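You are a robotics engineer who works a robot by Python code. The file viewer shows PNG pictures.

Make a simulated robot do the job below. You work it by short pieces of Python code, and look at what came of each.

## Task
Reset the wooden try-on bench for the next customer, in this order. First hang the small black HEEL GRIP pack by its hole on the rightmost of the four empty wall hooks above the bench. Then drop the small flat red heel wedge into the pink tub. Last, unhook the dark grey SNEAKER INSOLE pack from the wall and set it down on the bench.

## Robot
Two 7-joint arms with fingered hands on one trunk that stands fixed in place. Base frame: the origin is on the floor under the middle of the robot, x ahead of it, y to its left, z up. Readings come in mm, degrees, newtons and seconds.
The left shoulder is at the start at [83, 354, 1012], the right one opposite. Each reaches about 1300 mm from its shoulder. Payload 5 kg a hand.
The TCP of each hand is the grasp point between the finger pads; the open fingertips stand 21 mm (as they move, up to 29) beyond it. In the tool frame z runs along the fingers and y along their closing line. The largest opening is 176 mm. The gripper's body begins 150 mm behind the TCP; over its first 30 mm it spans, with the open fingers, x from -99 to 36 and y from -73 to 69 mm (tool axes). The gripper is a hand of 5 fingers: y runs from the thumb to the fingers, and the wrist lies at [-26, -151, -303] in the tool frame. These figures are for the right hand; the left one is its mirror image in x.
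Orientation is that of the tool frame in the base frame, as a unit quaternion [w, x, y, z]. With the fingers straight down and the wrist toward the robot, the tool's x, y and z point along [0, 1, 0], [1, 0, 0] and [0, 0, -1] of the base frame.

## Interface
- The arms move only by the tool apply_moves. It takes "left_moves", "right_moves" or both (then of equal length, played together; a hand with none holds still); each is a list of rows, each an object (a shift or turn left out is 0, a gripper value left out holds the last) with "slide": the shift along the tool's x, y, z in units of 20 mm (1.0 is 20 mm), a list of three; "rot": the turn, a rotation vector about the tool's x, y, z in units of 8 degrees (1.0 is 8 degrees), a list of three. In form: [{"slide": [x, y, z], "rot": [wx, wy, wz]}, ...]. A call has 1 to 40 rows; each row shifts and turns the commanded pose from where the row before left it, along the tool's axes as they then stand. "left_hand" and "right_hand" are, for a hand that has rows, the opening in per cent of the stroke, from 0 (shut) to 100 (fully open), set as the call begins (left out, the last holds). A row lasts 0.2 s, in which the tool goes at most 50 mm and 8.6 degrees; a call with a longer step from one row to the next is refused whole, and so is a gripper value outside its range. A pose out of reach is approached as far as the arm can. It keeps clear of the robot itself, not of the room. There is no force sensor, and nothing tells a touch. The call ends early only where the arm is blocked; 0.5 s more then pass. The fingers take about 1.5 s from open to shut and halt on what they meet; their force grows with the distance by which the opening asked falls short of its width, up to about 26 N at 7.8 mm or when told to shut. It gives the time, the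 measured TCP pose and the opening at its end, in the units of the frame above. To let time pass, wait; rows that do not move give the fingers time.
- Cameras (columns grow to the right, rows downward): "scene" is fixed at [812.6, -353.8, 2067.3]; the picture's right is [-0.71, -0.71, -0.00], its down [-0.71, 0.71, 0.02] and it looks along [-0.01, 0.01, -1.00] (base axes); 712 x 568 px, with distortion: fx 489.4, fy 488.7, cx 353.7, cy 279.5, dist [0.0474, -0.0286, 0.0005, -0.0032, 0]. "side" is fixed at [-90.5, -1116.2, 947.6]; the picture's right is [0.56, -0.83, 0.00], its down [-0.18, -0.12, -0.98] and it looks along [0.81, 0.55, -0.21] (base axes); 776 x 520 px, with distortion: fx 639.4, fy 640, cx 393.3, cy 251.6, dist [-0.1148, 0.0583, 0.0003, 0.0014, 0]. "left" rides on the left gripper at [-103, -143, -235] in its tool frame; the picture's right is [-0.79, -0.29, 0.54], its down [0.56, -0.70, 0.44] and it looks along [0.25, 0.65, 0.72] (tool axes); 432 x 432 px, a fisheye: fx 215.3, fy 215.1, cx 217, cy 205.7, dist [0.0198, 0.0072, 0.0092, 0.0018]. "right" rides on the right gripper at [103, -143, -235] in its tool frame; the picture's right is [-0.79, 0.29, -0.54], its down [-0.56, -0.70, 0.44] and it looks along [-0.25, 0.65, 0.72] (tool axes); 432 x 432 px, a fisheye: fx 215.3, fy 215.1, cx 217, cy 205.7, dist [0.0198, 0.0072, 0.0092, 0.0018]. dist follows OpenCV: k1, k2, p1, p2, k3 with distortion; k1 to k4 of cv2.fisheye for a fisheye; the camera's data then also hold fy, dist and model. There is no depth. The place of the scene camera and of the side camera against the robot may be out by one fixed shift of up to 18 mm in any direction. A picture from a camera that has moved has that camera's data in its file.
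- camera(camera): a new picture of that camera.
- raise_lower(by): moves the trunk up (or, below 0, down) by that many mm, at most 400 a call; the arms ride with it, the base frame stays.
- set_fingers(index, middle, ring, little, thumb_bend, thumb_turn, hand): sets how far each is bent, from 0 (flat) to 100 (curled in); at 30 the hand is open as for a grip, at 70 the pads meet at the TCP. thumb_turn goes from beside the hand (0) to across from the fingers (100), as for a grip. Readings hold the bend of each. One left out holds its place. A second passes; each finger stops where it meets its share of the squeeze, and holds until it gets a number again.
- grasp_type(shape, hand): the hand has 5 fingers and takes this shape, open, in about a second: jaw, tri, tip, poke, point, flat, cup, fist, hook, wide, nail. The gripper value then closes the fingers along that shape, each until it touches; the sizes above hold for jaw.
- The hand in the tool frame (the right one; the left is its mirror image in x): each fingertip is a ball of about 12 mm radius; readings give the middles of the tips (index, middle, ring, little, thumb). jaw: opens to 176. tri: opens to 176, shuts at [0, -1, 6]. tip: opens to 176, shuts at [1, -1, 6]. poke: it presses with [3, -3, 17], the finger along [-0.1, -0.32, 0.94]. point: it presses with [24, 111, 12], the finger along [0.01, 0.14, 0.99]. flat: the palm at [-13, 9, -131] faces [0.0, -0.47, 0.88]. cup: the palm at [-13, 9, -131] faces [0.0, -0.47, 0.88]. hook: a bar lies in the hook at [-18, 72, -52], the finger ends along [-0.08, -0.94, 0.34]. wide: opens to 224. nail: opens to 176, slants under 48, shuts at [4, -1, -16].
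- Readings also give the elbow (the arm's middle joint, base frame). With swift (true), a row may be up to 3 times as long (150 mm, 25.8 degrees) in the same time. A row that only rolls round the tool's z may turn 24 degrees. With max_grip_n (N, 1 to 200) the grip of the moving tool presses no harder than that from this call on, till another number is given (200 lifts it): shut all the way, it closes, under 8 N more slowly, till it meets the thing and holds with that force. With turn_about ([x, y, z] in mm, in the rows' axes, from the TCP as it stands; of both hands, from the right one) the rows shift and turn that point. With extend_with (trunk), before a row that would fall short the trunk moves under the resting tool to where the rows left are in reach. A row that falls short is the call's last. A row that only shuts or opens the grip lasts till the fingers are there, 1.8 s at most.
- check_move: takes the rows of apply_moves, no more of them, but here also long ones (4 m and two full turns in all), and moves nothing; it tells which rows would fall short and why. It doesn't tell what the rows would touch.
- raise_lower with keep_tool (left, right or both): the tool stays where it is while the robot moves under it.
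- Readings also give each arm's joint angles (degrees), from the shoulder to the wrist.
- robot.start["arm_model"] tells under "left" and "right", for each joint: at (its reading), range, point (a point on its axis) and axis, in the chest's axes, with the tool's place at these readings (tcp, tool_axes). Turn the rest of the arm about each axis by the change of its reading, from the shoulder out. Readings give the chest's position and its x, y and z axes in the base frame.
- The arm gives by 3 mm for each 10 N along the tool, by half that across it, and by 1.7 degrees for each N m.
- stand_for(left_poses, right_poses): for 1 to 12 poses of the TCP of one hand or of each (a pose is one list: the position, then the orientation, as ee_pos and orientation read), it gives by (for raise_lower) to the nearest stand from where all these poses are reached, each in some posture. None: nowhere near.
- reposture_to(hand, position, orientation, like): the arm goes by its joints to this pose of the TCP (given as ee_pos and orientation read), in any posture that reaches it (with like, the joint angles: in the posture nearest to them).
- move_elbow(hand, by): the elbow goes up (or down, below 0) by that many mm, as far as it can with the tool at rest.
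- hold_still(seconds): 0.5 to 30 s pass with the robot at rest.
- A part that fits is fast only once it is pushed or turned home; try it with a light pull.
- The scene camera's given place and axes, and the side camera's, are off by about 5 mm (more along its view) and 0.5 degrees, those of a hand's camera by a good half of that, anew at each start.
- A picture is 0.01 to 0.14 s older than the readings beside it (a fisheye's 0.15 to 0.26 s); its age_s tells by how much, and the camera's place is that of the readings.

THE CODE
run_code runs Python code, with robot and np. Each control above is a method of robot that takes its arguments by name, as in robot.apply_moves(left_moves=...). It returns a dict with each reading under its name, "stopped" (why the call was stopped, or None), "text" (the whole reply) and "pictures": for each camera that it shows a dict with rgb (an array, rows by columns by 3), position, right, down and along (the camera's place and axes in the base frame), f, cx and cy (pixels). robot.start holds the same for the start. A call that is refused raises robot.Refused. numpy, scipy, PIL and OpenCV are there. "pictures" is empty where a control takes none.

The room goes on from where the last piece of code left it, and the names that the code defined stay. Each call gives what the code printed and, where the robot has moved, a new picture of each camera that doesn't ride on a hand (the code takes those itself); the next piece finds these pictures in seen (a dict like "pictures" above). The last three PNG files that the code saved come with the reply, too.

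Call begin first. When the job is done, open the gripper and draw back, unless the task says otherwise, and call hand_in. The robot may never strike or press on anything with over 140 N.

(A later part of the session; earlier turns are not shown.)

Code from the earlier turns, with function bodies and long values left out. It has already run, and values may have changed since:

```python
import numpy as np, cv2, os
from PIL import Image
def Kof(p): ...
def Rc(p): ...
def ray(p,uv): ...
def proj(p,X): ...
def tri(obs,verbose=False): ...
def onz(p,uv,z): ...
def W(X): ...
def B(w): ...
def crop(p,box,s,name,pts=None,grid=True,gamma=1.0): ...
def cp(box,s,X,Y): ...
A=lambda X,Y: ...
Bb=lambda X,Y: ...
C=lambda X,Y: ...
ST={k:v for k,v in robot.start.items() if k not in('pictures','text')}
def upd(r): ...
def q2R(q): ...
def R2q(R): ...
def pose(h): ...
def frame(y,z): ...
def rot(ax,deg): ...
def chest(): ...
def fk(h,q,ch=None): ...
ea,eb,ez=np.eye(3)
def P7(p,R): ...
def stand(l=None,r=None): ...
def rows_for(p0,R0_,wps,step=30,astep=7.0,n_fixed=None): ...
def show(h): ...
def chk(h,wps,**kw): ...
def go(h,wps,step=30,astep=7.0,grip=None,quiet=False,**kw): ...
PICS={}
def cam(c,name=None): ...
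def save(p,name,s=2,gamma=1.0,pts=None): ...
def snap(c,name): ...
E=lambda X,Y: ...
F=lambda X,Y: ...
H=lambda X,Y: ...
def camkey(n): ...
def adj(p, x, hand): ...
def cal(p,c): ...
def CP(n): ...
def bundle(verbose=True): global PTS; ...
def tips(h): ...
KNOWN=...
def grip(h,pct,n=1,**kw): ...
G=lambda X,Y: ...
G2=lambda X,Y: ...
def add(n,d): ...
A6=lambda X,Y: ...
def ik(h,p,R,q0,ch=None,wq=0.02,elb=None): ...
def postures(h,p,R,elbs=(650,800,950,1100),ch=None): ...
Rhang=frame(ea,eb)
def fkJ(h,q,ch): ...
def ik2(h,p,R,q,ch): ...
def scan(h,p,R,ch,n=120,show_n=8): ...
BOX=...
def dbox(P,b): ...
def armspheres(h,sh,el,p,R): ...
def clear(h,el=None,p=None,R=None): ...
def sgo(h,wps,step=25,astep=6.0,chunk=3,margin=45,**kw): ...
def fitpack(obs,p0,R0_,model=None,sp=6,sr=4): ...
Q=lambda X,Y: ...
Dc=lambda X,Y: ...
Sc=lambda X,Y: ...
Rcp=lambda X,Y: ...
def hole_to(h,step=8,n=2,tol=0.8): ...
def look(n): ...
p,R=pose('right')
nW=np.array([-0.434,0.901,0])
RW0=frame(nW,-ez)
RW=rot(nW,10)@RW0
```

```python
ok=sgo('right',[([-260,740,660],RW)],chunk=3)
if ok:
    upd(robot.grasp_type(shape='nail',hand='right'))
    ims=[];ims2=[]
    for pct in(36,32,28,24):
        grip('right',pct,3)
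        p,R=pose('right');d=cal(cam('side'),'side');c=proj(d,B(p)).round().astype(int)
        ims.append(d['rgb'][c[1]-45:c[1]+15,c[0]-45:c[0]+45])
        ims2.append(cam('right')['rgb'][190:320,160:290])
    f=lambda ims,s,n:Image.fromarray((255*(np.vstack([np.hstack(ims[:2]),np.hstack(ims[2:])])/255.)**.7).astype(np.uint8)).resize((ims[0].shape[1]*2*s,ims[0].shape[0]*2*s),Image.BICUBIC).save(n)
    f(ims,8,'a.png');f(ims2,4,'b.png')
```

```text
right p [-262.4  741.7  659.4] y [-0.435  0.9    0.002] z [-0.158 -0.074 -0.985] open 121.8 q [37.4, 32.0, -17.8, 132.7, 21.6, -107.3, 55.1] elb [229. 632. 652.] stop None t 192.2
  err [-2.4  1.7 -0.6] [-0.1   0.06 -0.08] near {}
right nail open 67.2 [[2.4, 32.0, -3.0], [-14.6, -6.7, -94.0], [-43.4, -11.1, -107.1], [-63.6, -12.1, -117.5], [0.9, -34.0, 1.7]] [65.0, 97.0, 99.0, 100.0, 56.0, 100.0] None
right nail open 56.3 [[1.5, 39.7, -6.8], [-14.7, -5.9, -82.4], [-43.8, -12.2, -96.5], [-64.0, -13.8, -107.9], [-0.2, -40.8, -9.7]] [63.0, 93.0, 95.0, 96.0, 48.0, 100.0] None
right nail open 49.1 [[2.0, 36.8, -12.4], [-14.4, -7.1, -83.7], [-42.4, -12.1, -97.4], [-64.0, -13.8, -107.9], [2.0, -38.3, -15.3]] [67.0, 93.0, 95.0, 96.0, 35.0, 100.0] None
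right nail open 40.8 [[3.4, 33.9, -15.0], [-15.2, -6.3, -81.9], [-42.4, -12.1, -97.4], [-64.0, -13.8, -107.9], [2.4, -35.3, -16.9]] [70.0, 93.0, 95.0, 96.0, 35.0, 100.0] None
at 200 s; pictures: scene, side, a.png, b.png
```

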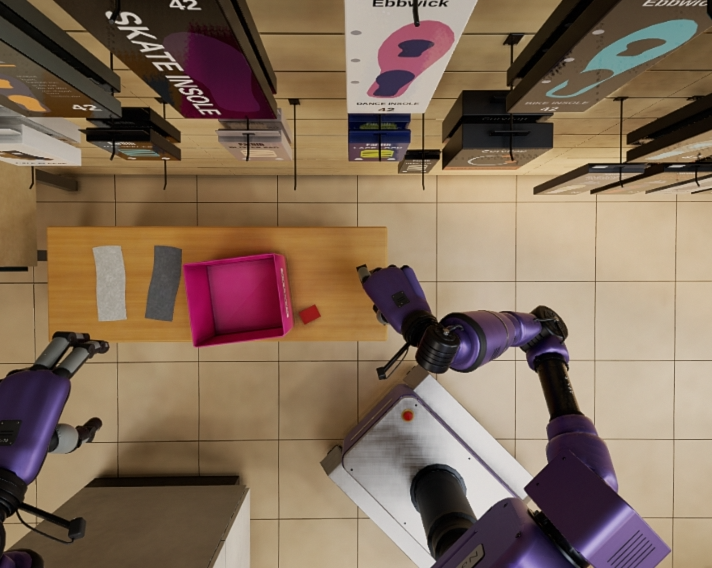

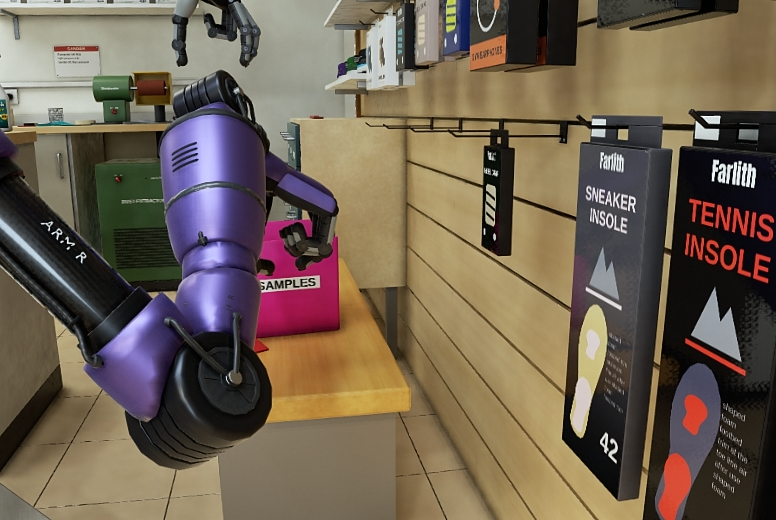

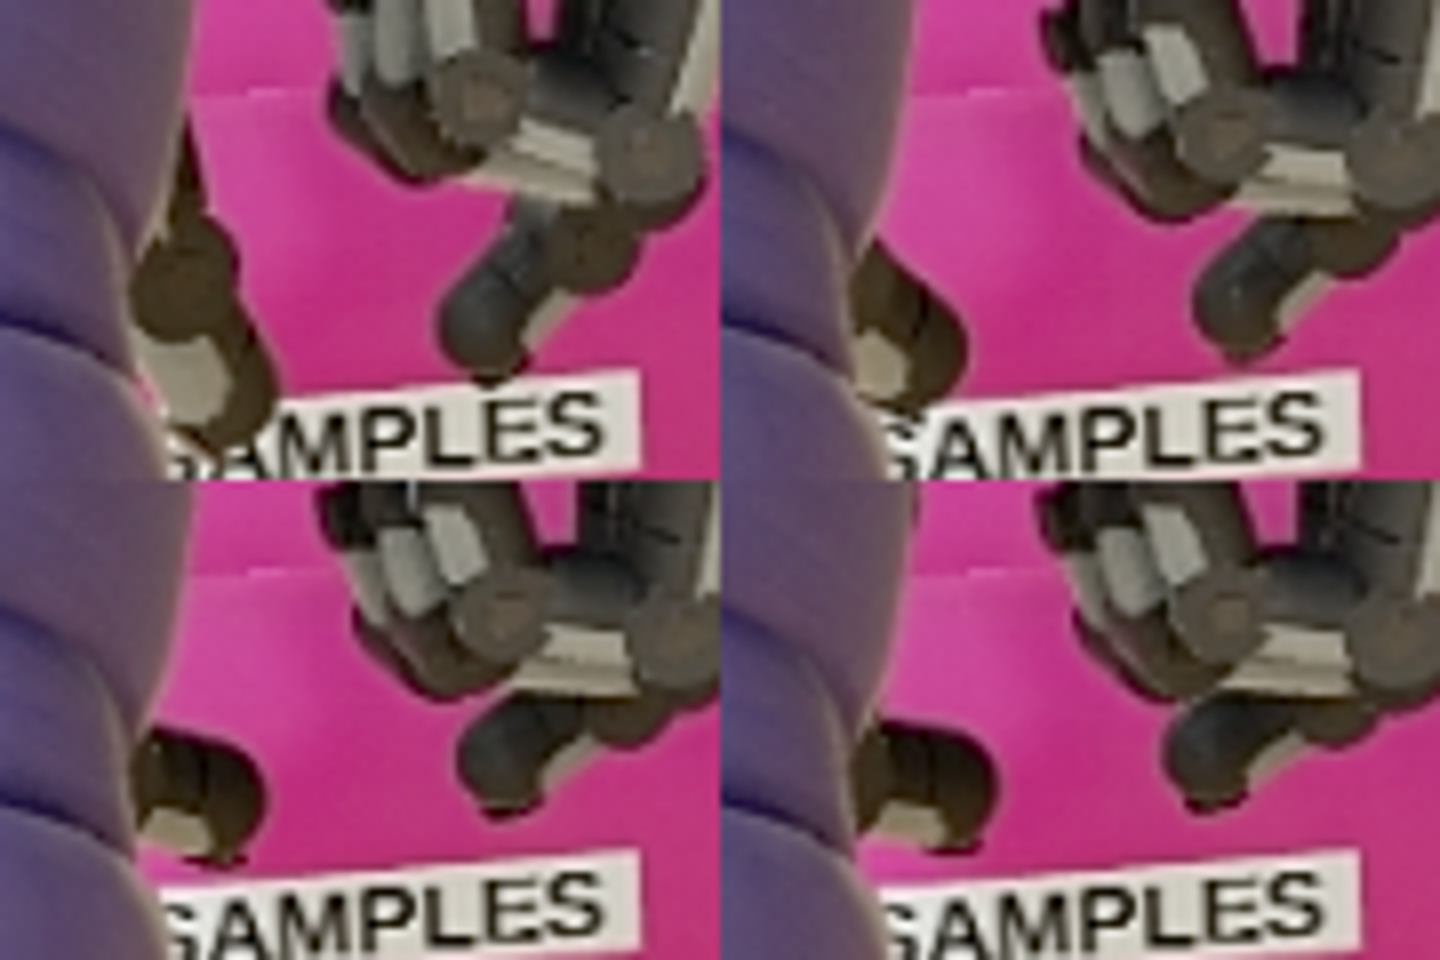

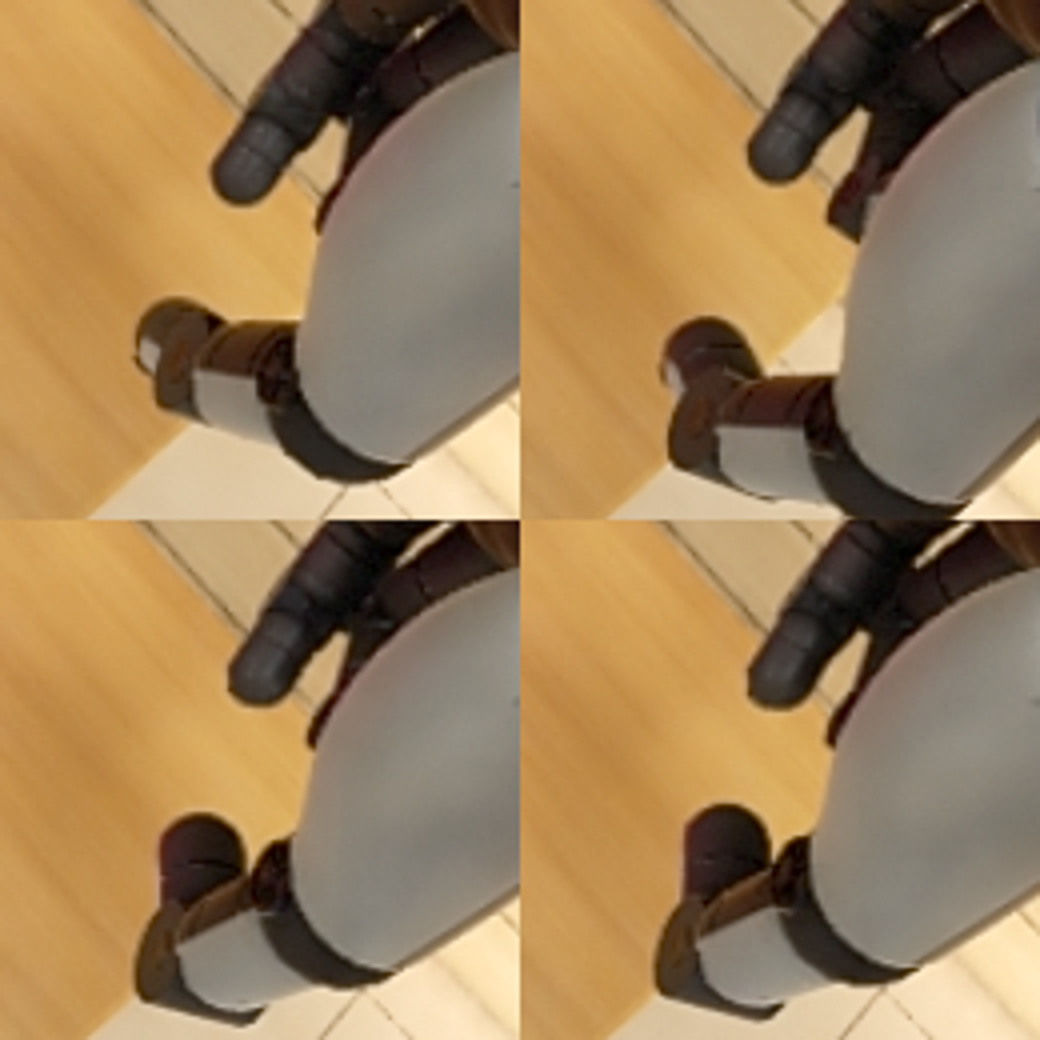

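```python
grip('right',27,3)
wc=np.array([-462.8,669.8,451.])
def wpose(h): return (wc+[0,0,h]-RW@np.array([2.5,-0.7,-1]),RW)
ok=sgo('right',[([-400,690,560],RW),(wpose(60)[0]+[15,0,0],RW)],chunk=3,margin=-100)
WP=np.array([PTS[k] for k in('w_a','w_b','w_c','w_d')])
def lookw(n):
    snap('right','R'+n);PICS['D'+n]=cam('side');PICS['S'+n]=cam('scene')
    P=B(np.r_[WP,tips('right')[[0,4]]])
    crop(PICS['R'+n],(130,150,310,330),5,'a.png',gamma=0.7,pts=proj(CP('R'+n),P))
    crop(PICS['D'+n],(200,280,320,380),8,'b.png',gamma=0.7,pts=proj(CP('D'+n),P))
    crop(PICS['S'+n],(260,260,370,370),8,'c.png',gamma=0.7,pts=proj(CP('S'+n),P))
lookw('14')
```

```text
right nail open 48.2 [[2.5, 36.7, -15.2], [-15.2, -6.3, -81.9], [-42.4, -12.1, -97.4], [-64.0, -13.8, -107.9], [1.4, -36.8, -16.9]] [68.0, 93.0, 95.0, 96.0, 35.0, 100.0] None
right p [-445.   671.5  509.6] y [-0.431  0.902 -0.004] z [-0.153 -0.077 -0.985] open 48.2 q [39.6, 16.9, -37.0, 111.9, 2.5, -94.3, 61.2] elb [113. 559. 606.] stop None t 205.1
  err [1.1 0.1 0. ] [ 0.17 -0.15  0.19] near {'bench': 132, 'tub': 48}
at 206 s; pictures: scene, side, a.png, b.png, c.png
```

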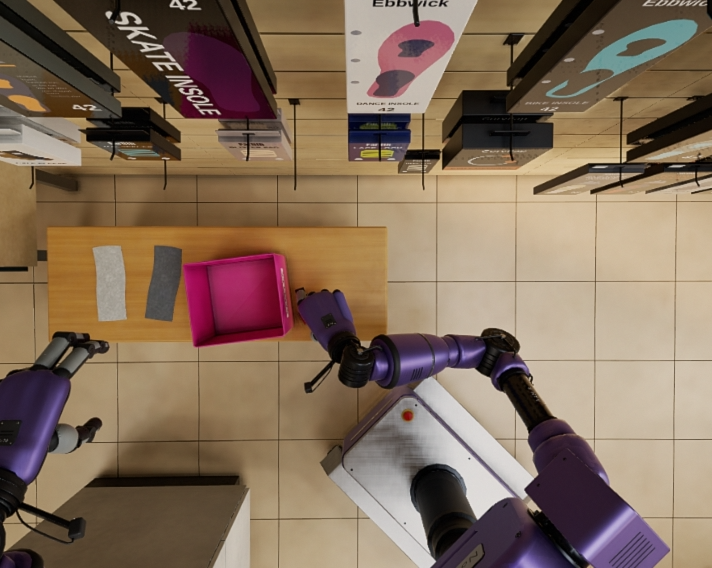

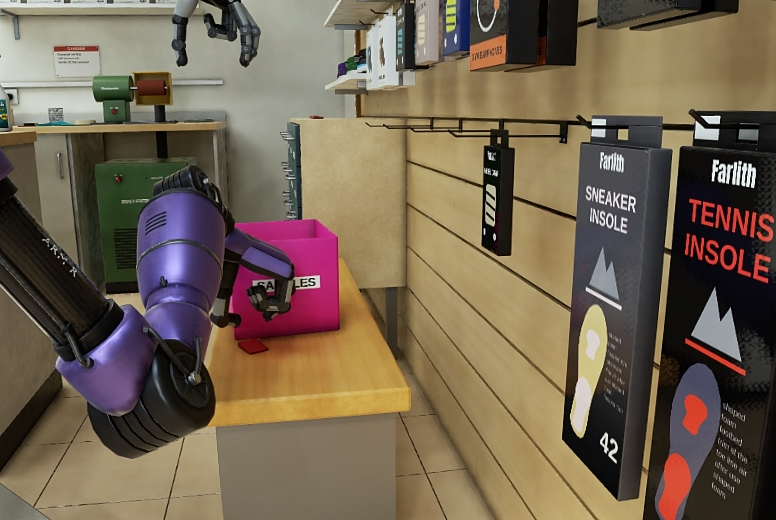

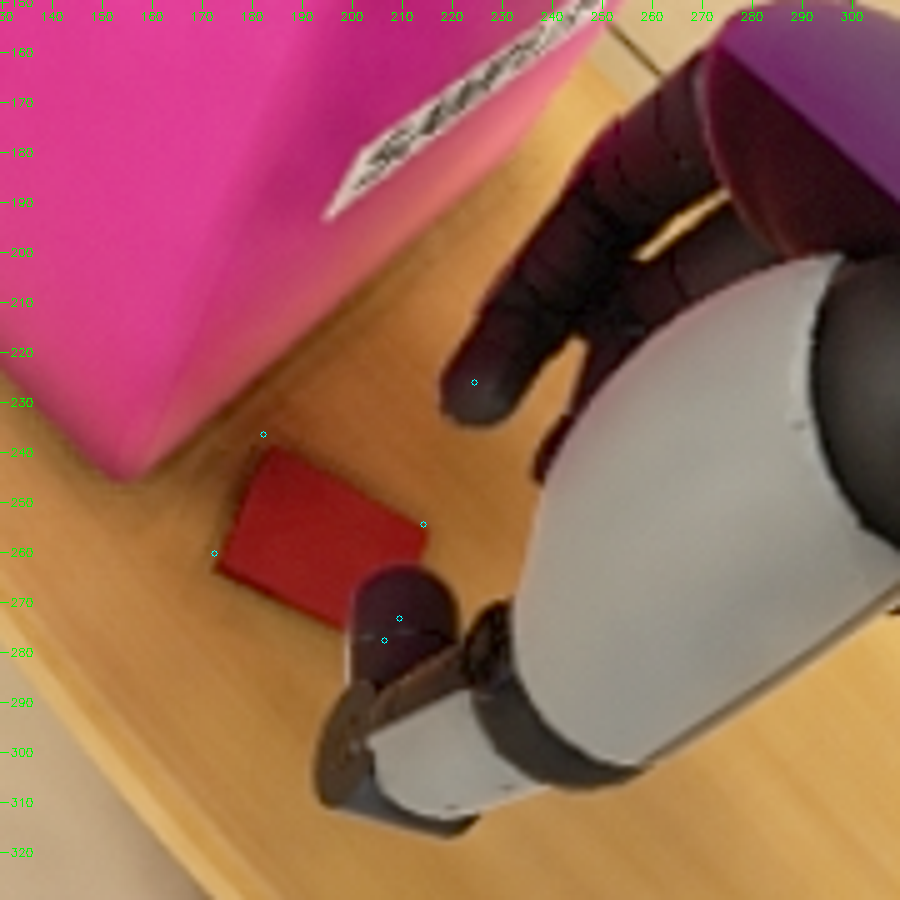

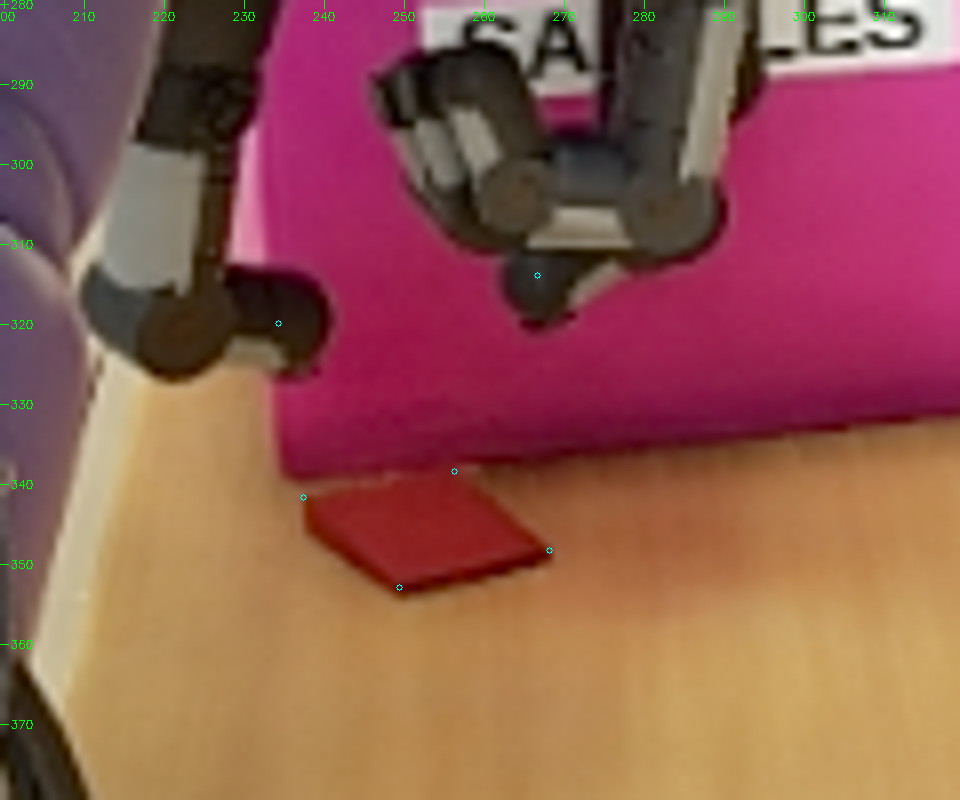

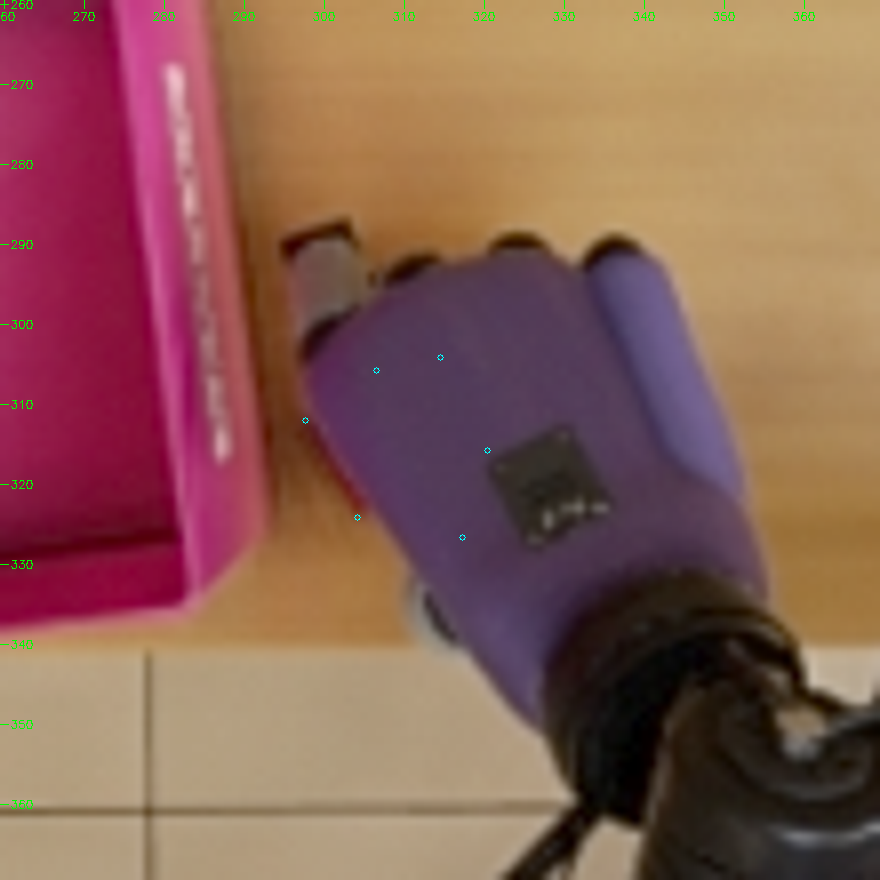

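```python
Wc=lambda X,Y:cp((130,150),5,X,Y)
add('R14',dict(w_b=Wc(270,444),w_c=Wc(216,567),w_a=Wc(429,530),tub_nrb=Wc(123,483)))
tr=B(tips('right'))
KNOWN+=[('R14',np.array(Wc(478,389)),tr[0],0.8),('R14',np.array(Wc(403,618)),tr[4],0.8)]
bundle(False)
WP=np.array([PTS[k] for k in('w_a','w_b','w_c','w_d')]);print(WP,WP.mean(0),PTS['tub_nrb'],PTS['pk_frb'],PTS['pk_nrb'])
lW=(WP[0]+WP[3]-WP[1]-WP[2]);lW[2]=0;lW/=np.linalg.norm(lW);nW=np.cross(ez,lW);print(lW)
RW=rot(nW,2)@frame(nW,-ez)
wc=WP.mean(0)-4*lW;wc[2]=450.5
go('right',[wpose(40),wpose(15)],step=12)
lookw('15')
```

```text
{'scene': array([-7.351, -8.002, -3.678, -0.48 ,  0.202,  0.268]), 'side': array([-5.536, -1.21 , -9.487,  0.015, -0.09 ,  0.128]), 'right': array([ 0.461, -5.24 ,  0.642, -0.314, -0.031,  0.236]), 'left': array([ 2.008, -2.655, -0.973,  0.021,  0.165,  0.153])} [-5.659 -3.683 -5.471] cost 74.57006403825119 351
D3 [ 0.853 -0.537]
D3 [ 0.54  -0.328]
D3 [-0.467  0.128]
D3 [0.113 0.65 ]
D3 [ 0.023 -0.408]
R14 [ 0.01  -0.756]
R14 [0.201 0.638]
[[-440.774  702.822  453.651]
 [-494.657  677.604  458.333]
 [-474.54   637.144  460.149]
 [-422.     663.997  452.847]] [-457.993  670.392  456.245] [-511.893  631.35   454.703] [-290.852  819.663  450.67 ] [-291.559  644.449  450.708]
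[0.898 0.439 0.   ]
right p [-459.2  670.5  466.2] y [-0.439  0.899  0.004] z [-0.035 -0.012 -0.999] open 48.2 q [42.2, 14.3, -42.5, 104.4, -2.0, -95.4, 60.3] elb [ 81. 559. 615.] stop None t 207.0
  err [0.5 0.1 1.8] [-0.23  0.09  0.03]
at 207 s; pictures: scene, side, a.png, b.png, c.png
```

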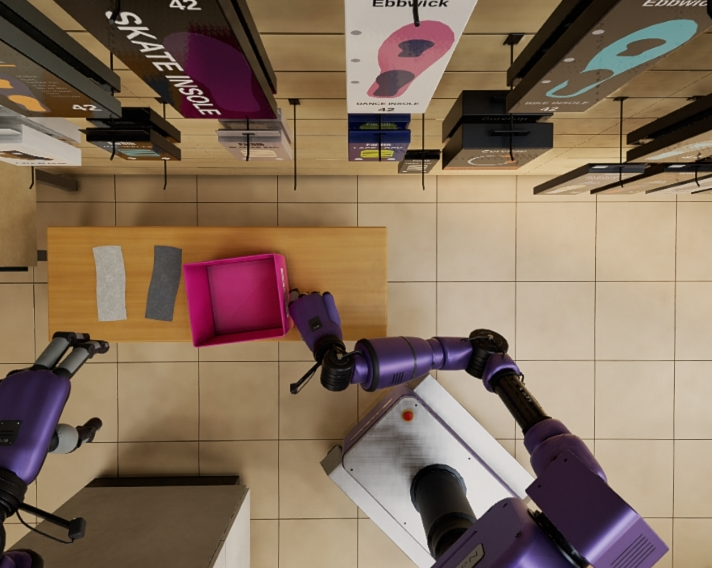

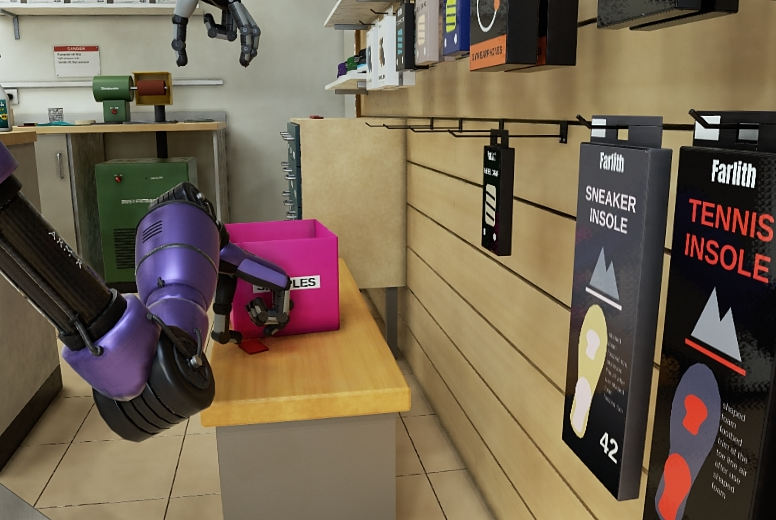

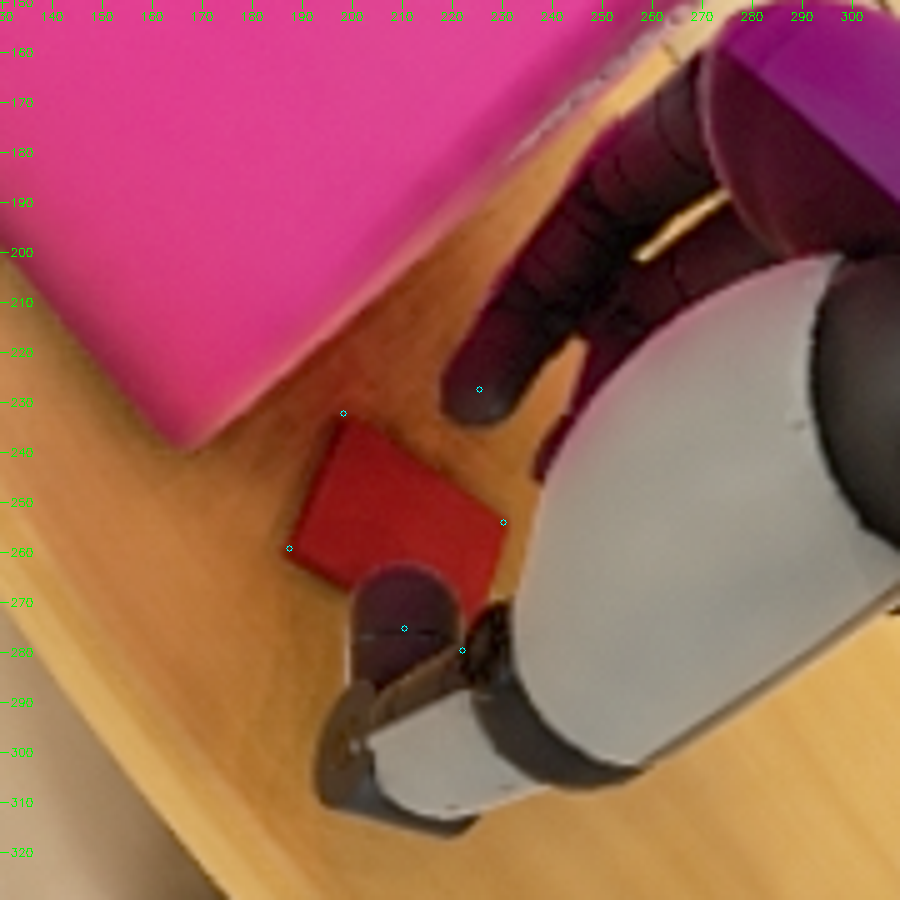

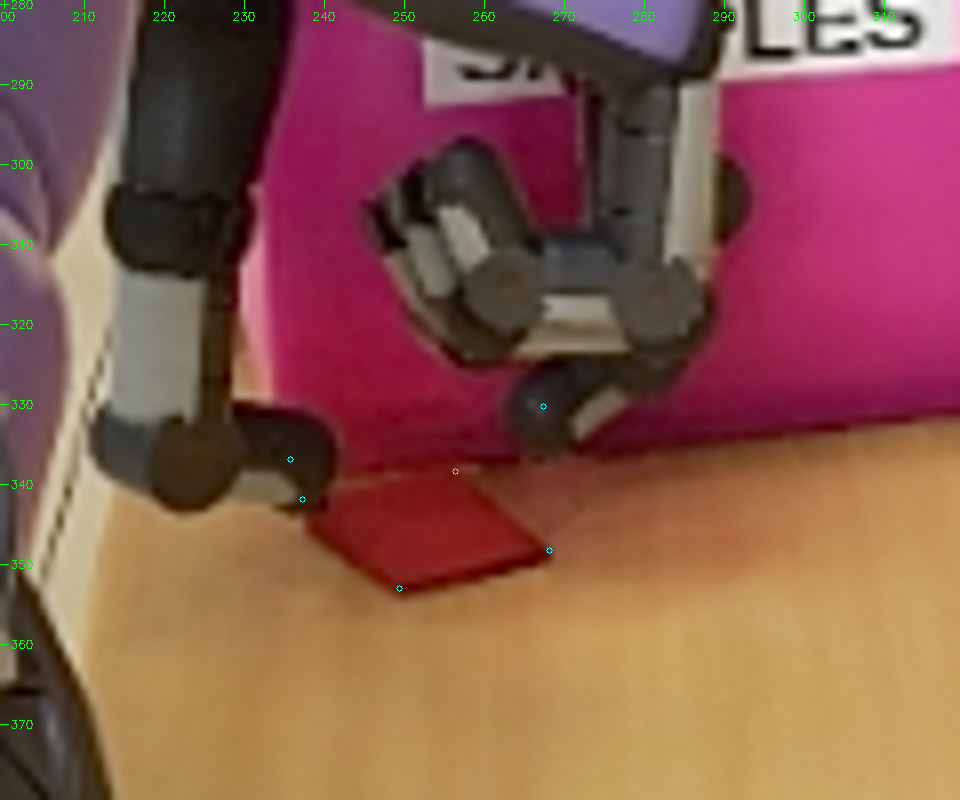

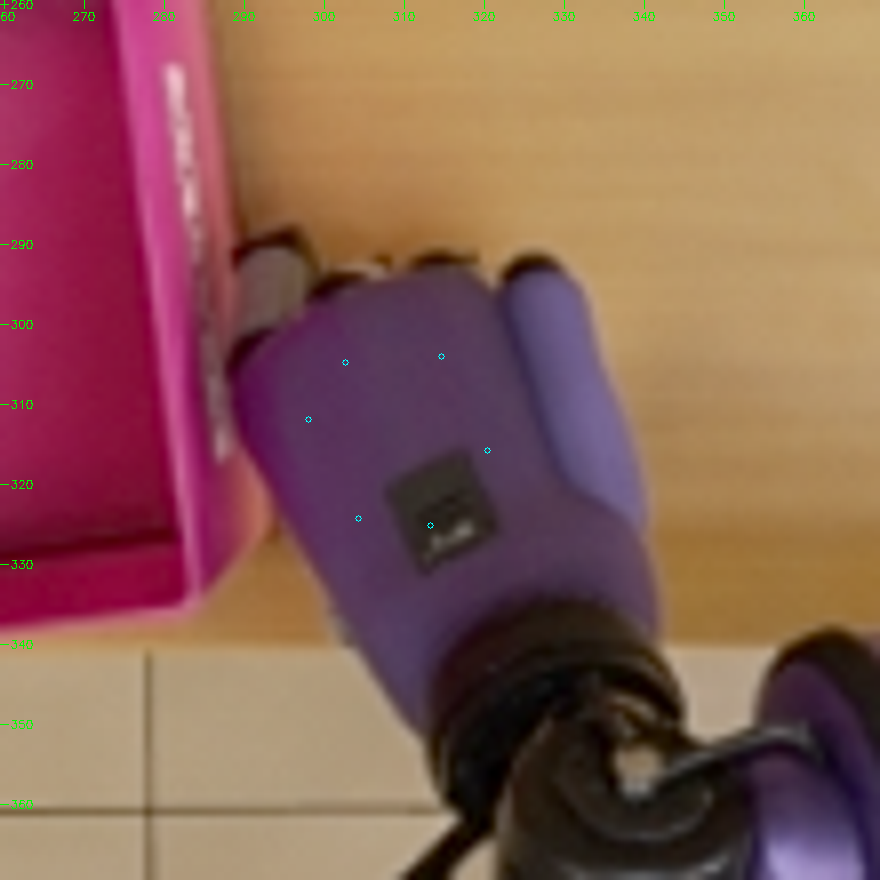

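```python
for h in(5,1,-1.5):
    go('right',wpose(h),step=4);print(ST['right_fingertips'][0],ST['right_fingertips'][4],tips('right')[[0,4],2])
lookw('16')
crop(PICS['D16'],(205,315,290,365),13,'b.png',gamma=0.6)
```

```text
right p [-460.   669.7  454. ] y [-0.441  0.897 -0.002] z [-0.027 -0.016 -1.   ] open 48.2 q [42.0, 14.1, -42.7, 103.3, -2.2, -94.7, 60.3] elb [ 83. 557. 613.] stop None t 208.5
  err [-0.3 -0.6 -0.4] [ 0.14 -0.21 -0.12]
[2.5, 36.7, -15.2] [1.3, -37.6, -16.6] [469.186 470.719]
right p [-459.   670.7  451.3] y [-0.441  0.897 -0.002] z [-0.031 -0.017 -0.999] open 48.2 q [41.5, 14.4, -42.6, 103.3, -2.3, -93.8, 60.5] elb [ 86. 552. 611.] stop None t 209.0
  err [0.7 0.3 0.9] [ 0.1   0.04 -0.12]
[2.5, 36.7, -15.2] [1.3, -37.6, -16.6] [466.521 467.995]
right p [-461.3  671.6  448.8] y [-0.431  0.902  0.008] z [-0.036 -0.008 -0.999] open 48.2 q [41.7, 14.4, -43.4, 102.9, -3.0, -93.7, 61.6] elb [ 88. 556. 611.] stop None t 209.7
  err [-1.6  1.3  0.9] [-0.49  0.05  0.53]
[2.0, 35.8, -15.2] [1.3, -37.6, -16.6] [464.355 465.127]
at 210 s; pictures: scene, side, a.png, c.png, b.png
```

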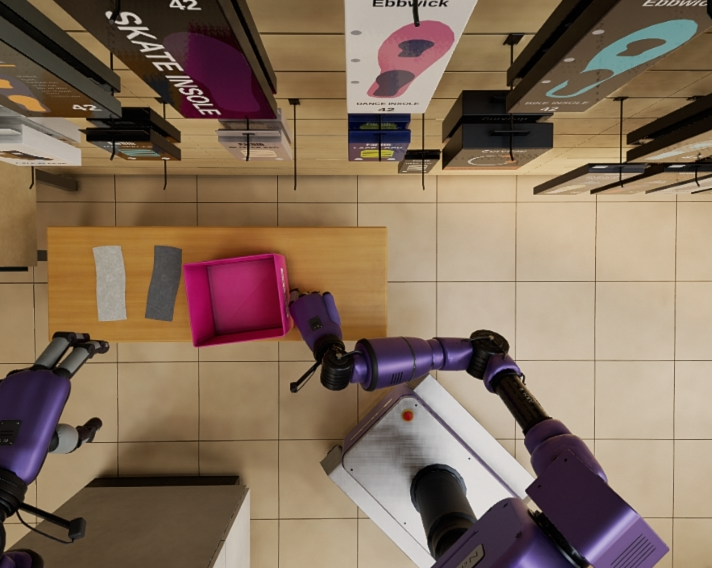

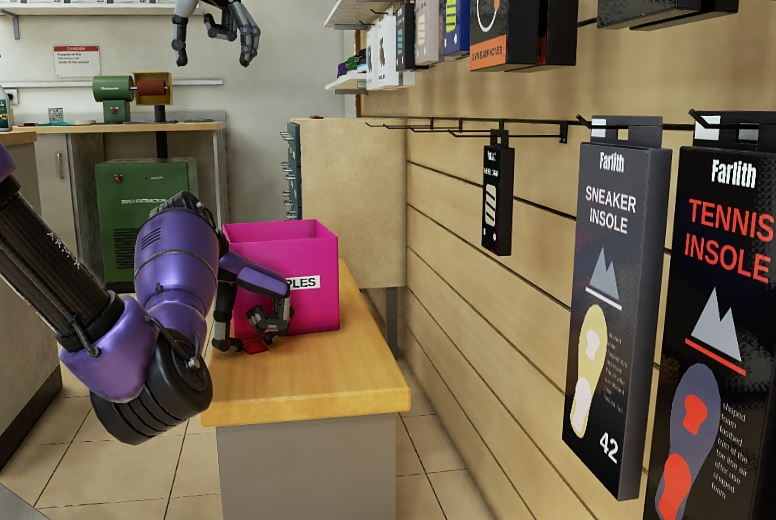

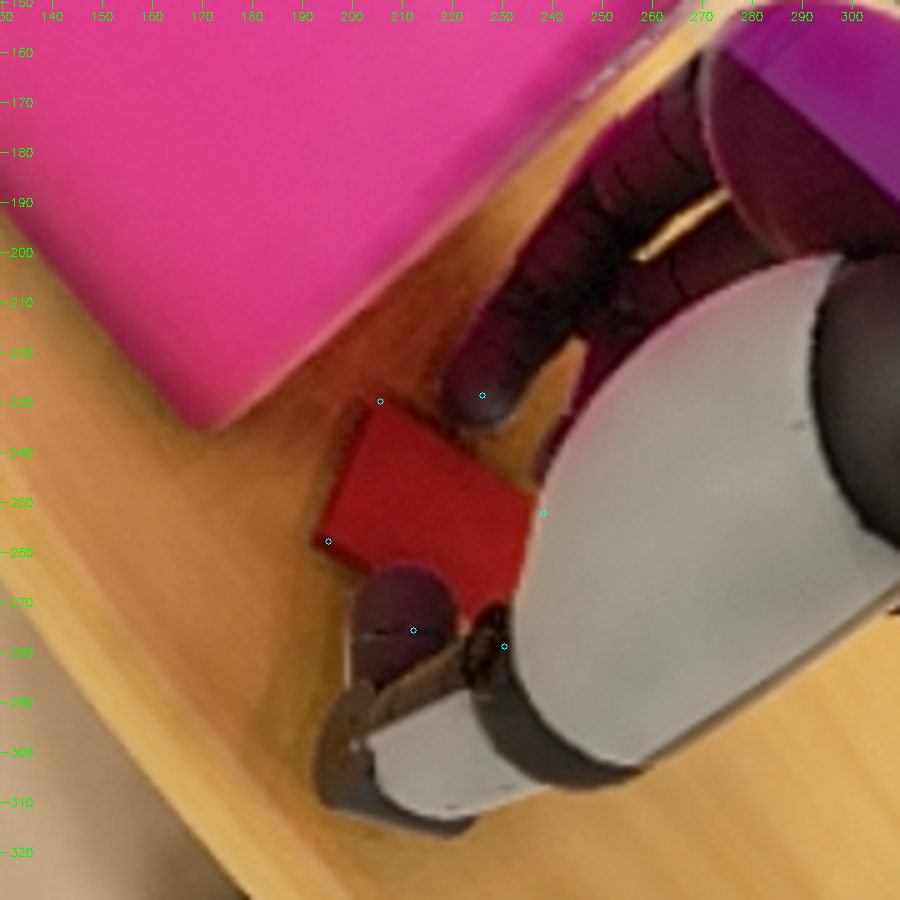

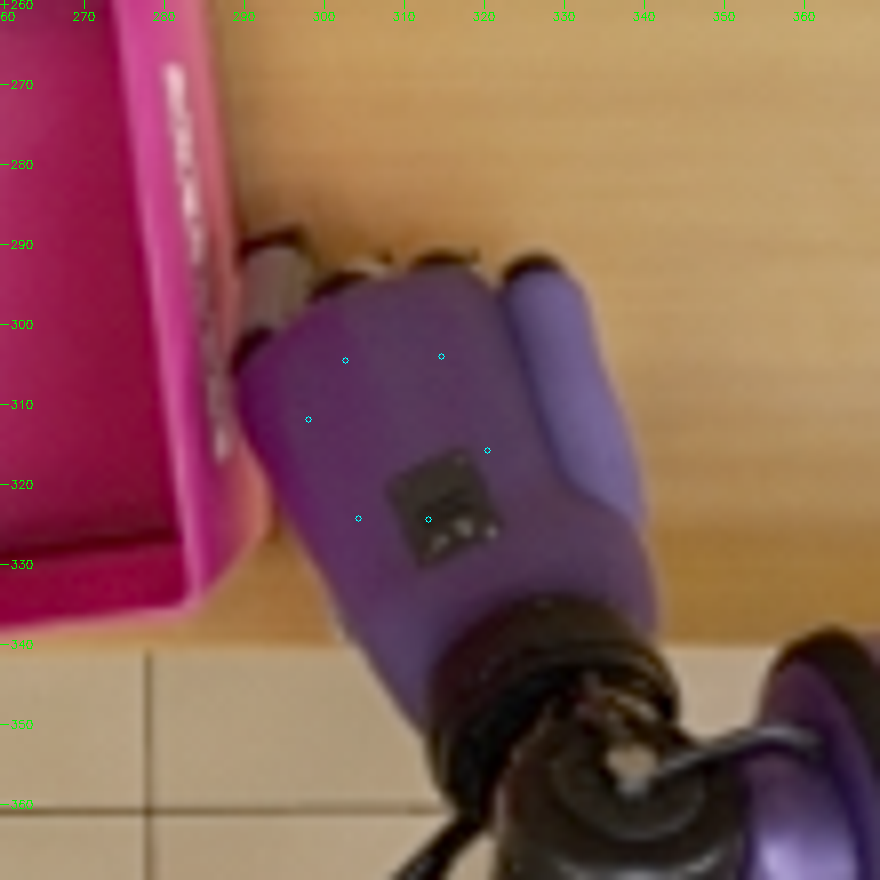

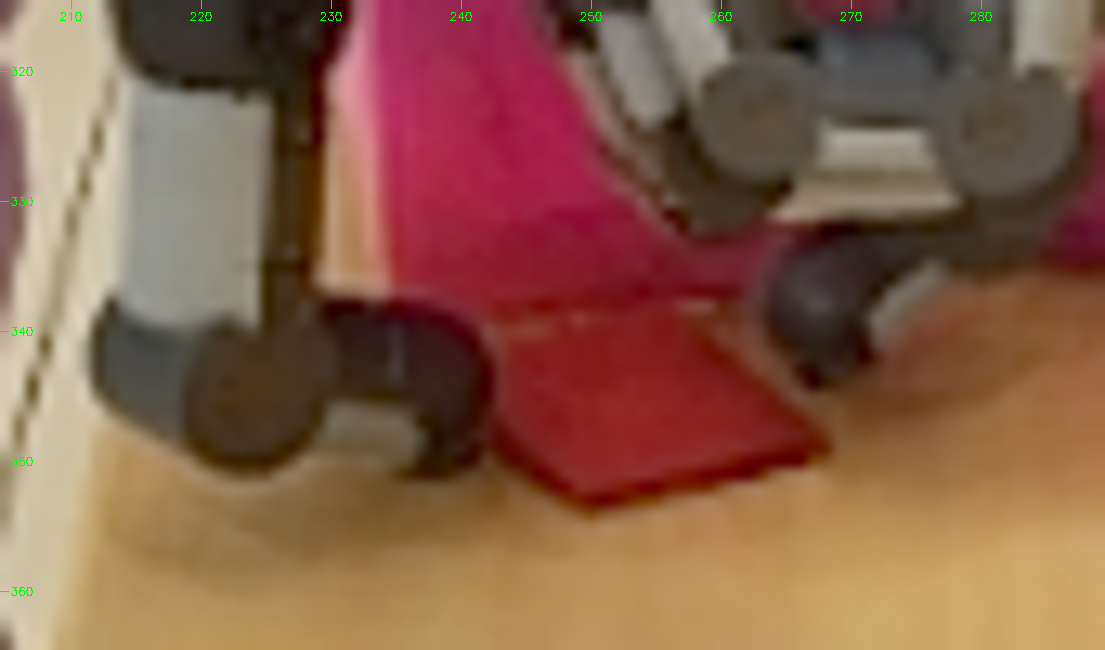

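```python
def rel(h,d,n=1,**kw):
    p,R=pose(h);r=upd(robot.apply_moves(**{h+'_moves':[{'slide':[float(v) for v in R.T@np.array(d)/20/n]}]*n},**kw));show(h);return r
rel('right',[0,0,-2.0]);print(ST['right_fingertips'][0],ST['right_fingertips'][4],tips('right')[[0,4],2])
grip('right',0,1,max_grip_n=5)
upd(robot.hold_still(seconds=0.7));show('right');print(ST['right_fingertips'][0],ST['right_fingertips'][4],tips('right')[[0,4],2])
d0=cam('side')
rel('right',[0,0,24],3);print(ST['right_fingertips'][0],ST['right_fingertips'][4])
lookw('17')
crop(PICS['D17'],(205,305,290,365),13,'b.png',gamma=0.6);crop(d0,(205,315,290,365),13,'c.png',gamma=0.6)
```

```text
right p [-461.   671.8  449. ] y [-0.435  0.9    0.008] z [-0.038 -0.01  -0.999] open 47.7 q [41.5, 14.5, -43.3, 103.0, -2.9, -93.5, 61.6] elb [ 87. 559. 610.] stop None t 210.5
[3.1, 35.7, -15.1] [1.3, -37.6, -16.6] [464.487 465.344]
right nail open 37.9 [[3.9, 31.6, -14.3], [-15.8, -7.5, -92.7], [-43.3, -11.6, -105.0], [-62.7, -11.3, -116.2], [3.0, -32.3, -17.3]] [71.0, 97.0, 98.0, 99.0, 35.0, 100.0] None
right p [-461.1  672.   448.6] y [-0.435  0.9    0.008] z [-0.038 -0.01  -0.999] open 37.9 q [41.6, 14.5, -43.2, 103.0, -2.9, -93.4, 61.6] elb [ 87. 559. 610.] stop None t 212.5
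[3.9, 31.6, -14.3] [3.0, -32.3, -17.3] [463.286 465.75 ]
right p [-460.7  671.   469.2] y [-0.435  0.9    0.003] z [-0.033 -0.013 -0.999] open 36.0 q [42.5, 14.1, -42.6, 104.3, -2.3, -95.9, 60.5] elb [ 76. 563. 617.] stop None t 213.5
[3.3, 30.1, -14.7] [3.0, -32.3, -17.3]
at 214 s; pictures: scene, side, a.png, b.png, c.png
```

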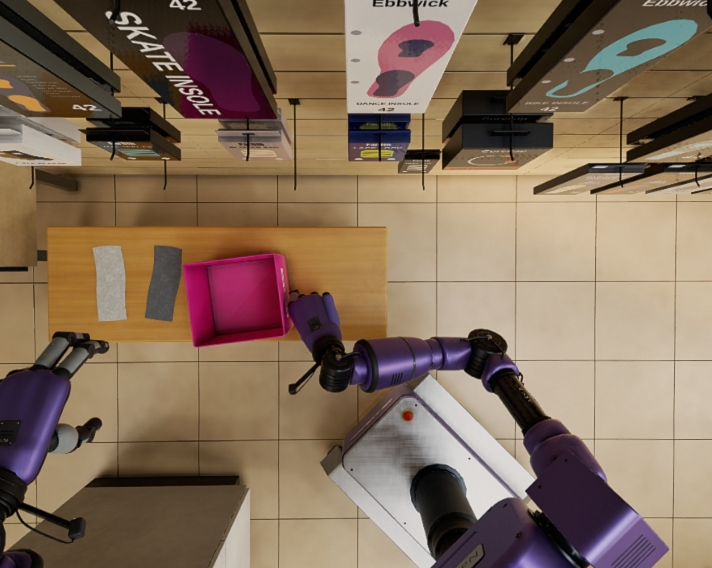

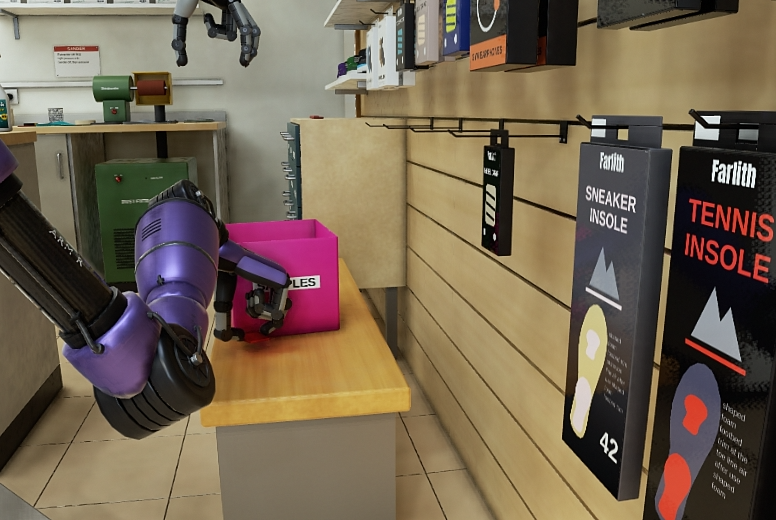

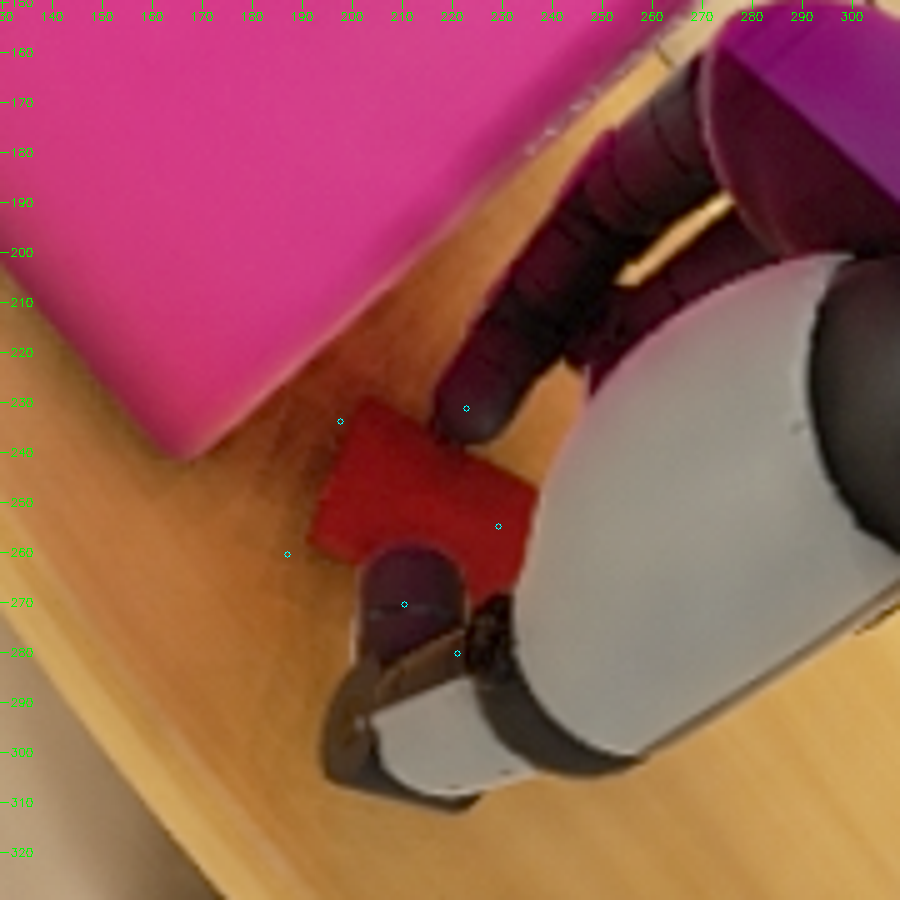

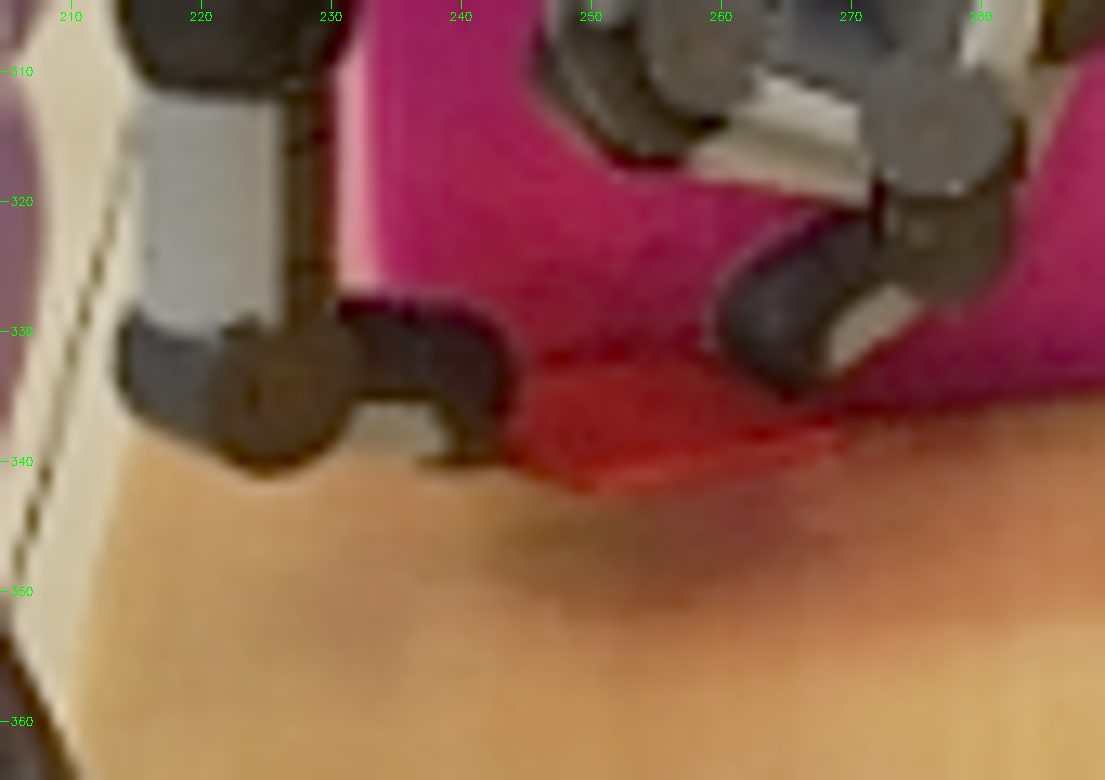

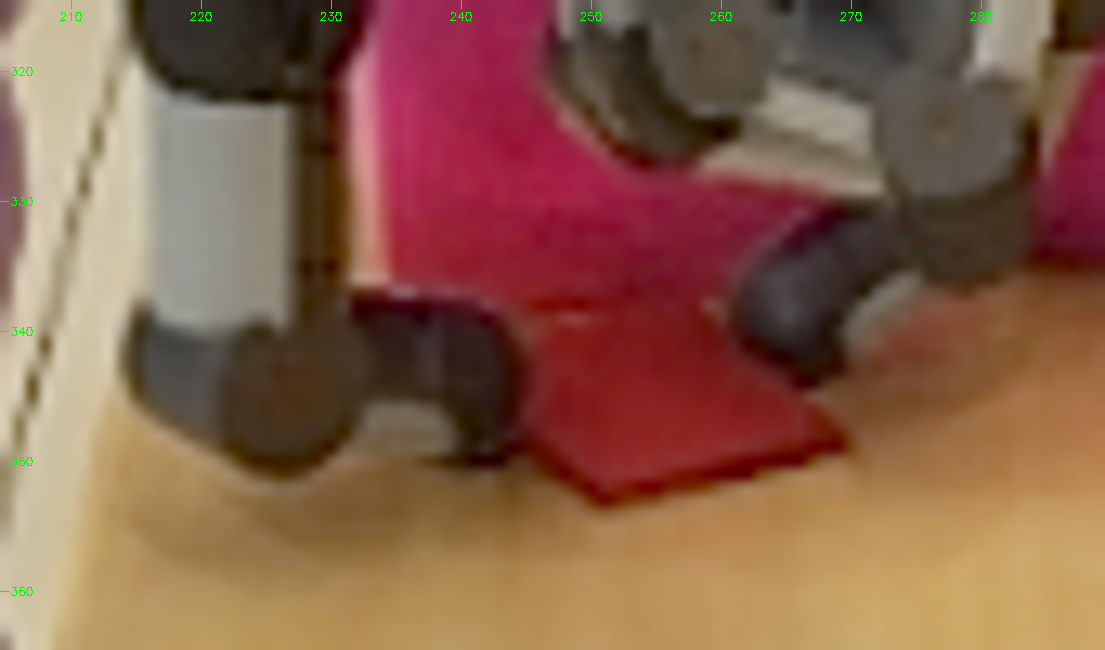

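```python
p,R=pose('right')
ok=sgo('right',[(p+[8,4,24],R)],step=8,chunk=4,margin=-100)
ok=ok and sgo('right',[([-445,690,600],R),([-445,700,715],R)],step=15,chunk=6,margin=-100)
print(ST['right_opening'])
if ok and ST['right_opening']>28:
    ok=sgo('right',[([-670,728,715],R)],step=18,chunk=5,margin=30)
R18=snap('right','R18');save(R18,'a.png')
```

```text
right p [-451.6  674.1  492.6] y [-0.432  0.902  0.004] z [-0.035 -0.012 -0.999] open 36.0 q [43.5, 15.1, -42.1, 106.8, -0.9, -98.4, 60.1] elb [ 82. 573. 621.] stop None t 215.2
  err [ 0.8 -0.7  0.5] [-0.07  0.09  0.16] near {'bench': 120, 'tub': 24}
right p [-444.7  699.7  717.4] y [-0.441  0.897  0.002] z [-0.031 -0.013 -0.999] open 36.1 q [64.2, 18.6, -42.1, 112.8, 17.3, -116.6, 62.2] elb [ 15. 680. 745.] stop None t 220.5
  err [ 0.3 -0.3  2.4] [ 0.07 -0.09 -0.41] near {'tub': 149}
36.1
right p [-670.7  729.9  715.3] y [-0.43   0.903 -0.005] z [-0.025 -0.018 -1.   ] open 36.1 q [84.6, 6.0, -59.0, 73.4, 25.9, -96.8, 68.4] elb [-130.  658.  885.] stop None t 225.1
  err [-0.7  1.9  0.3] [ 0.45 -0.24  0.33] near {'tub': 123}
at 226 s; pictures: scene, side, a.png
```

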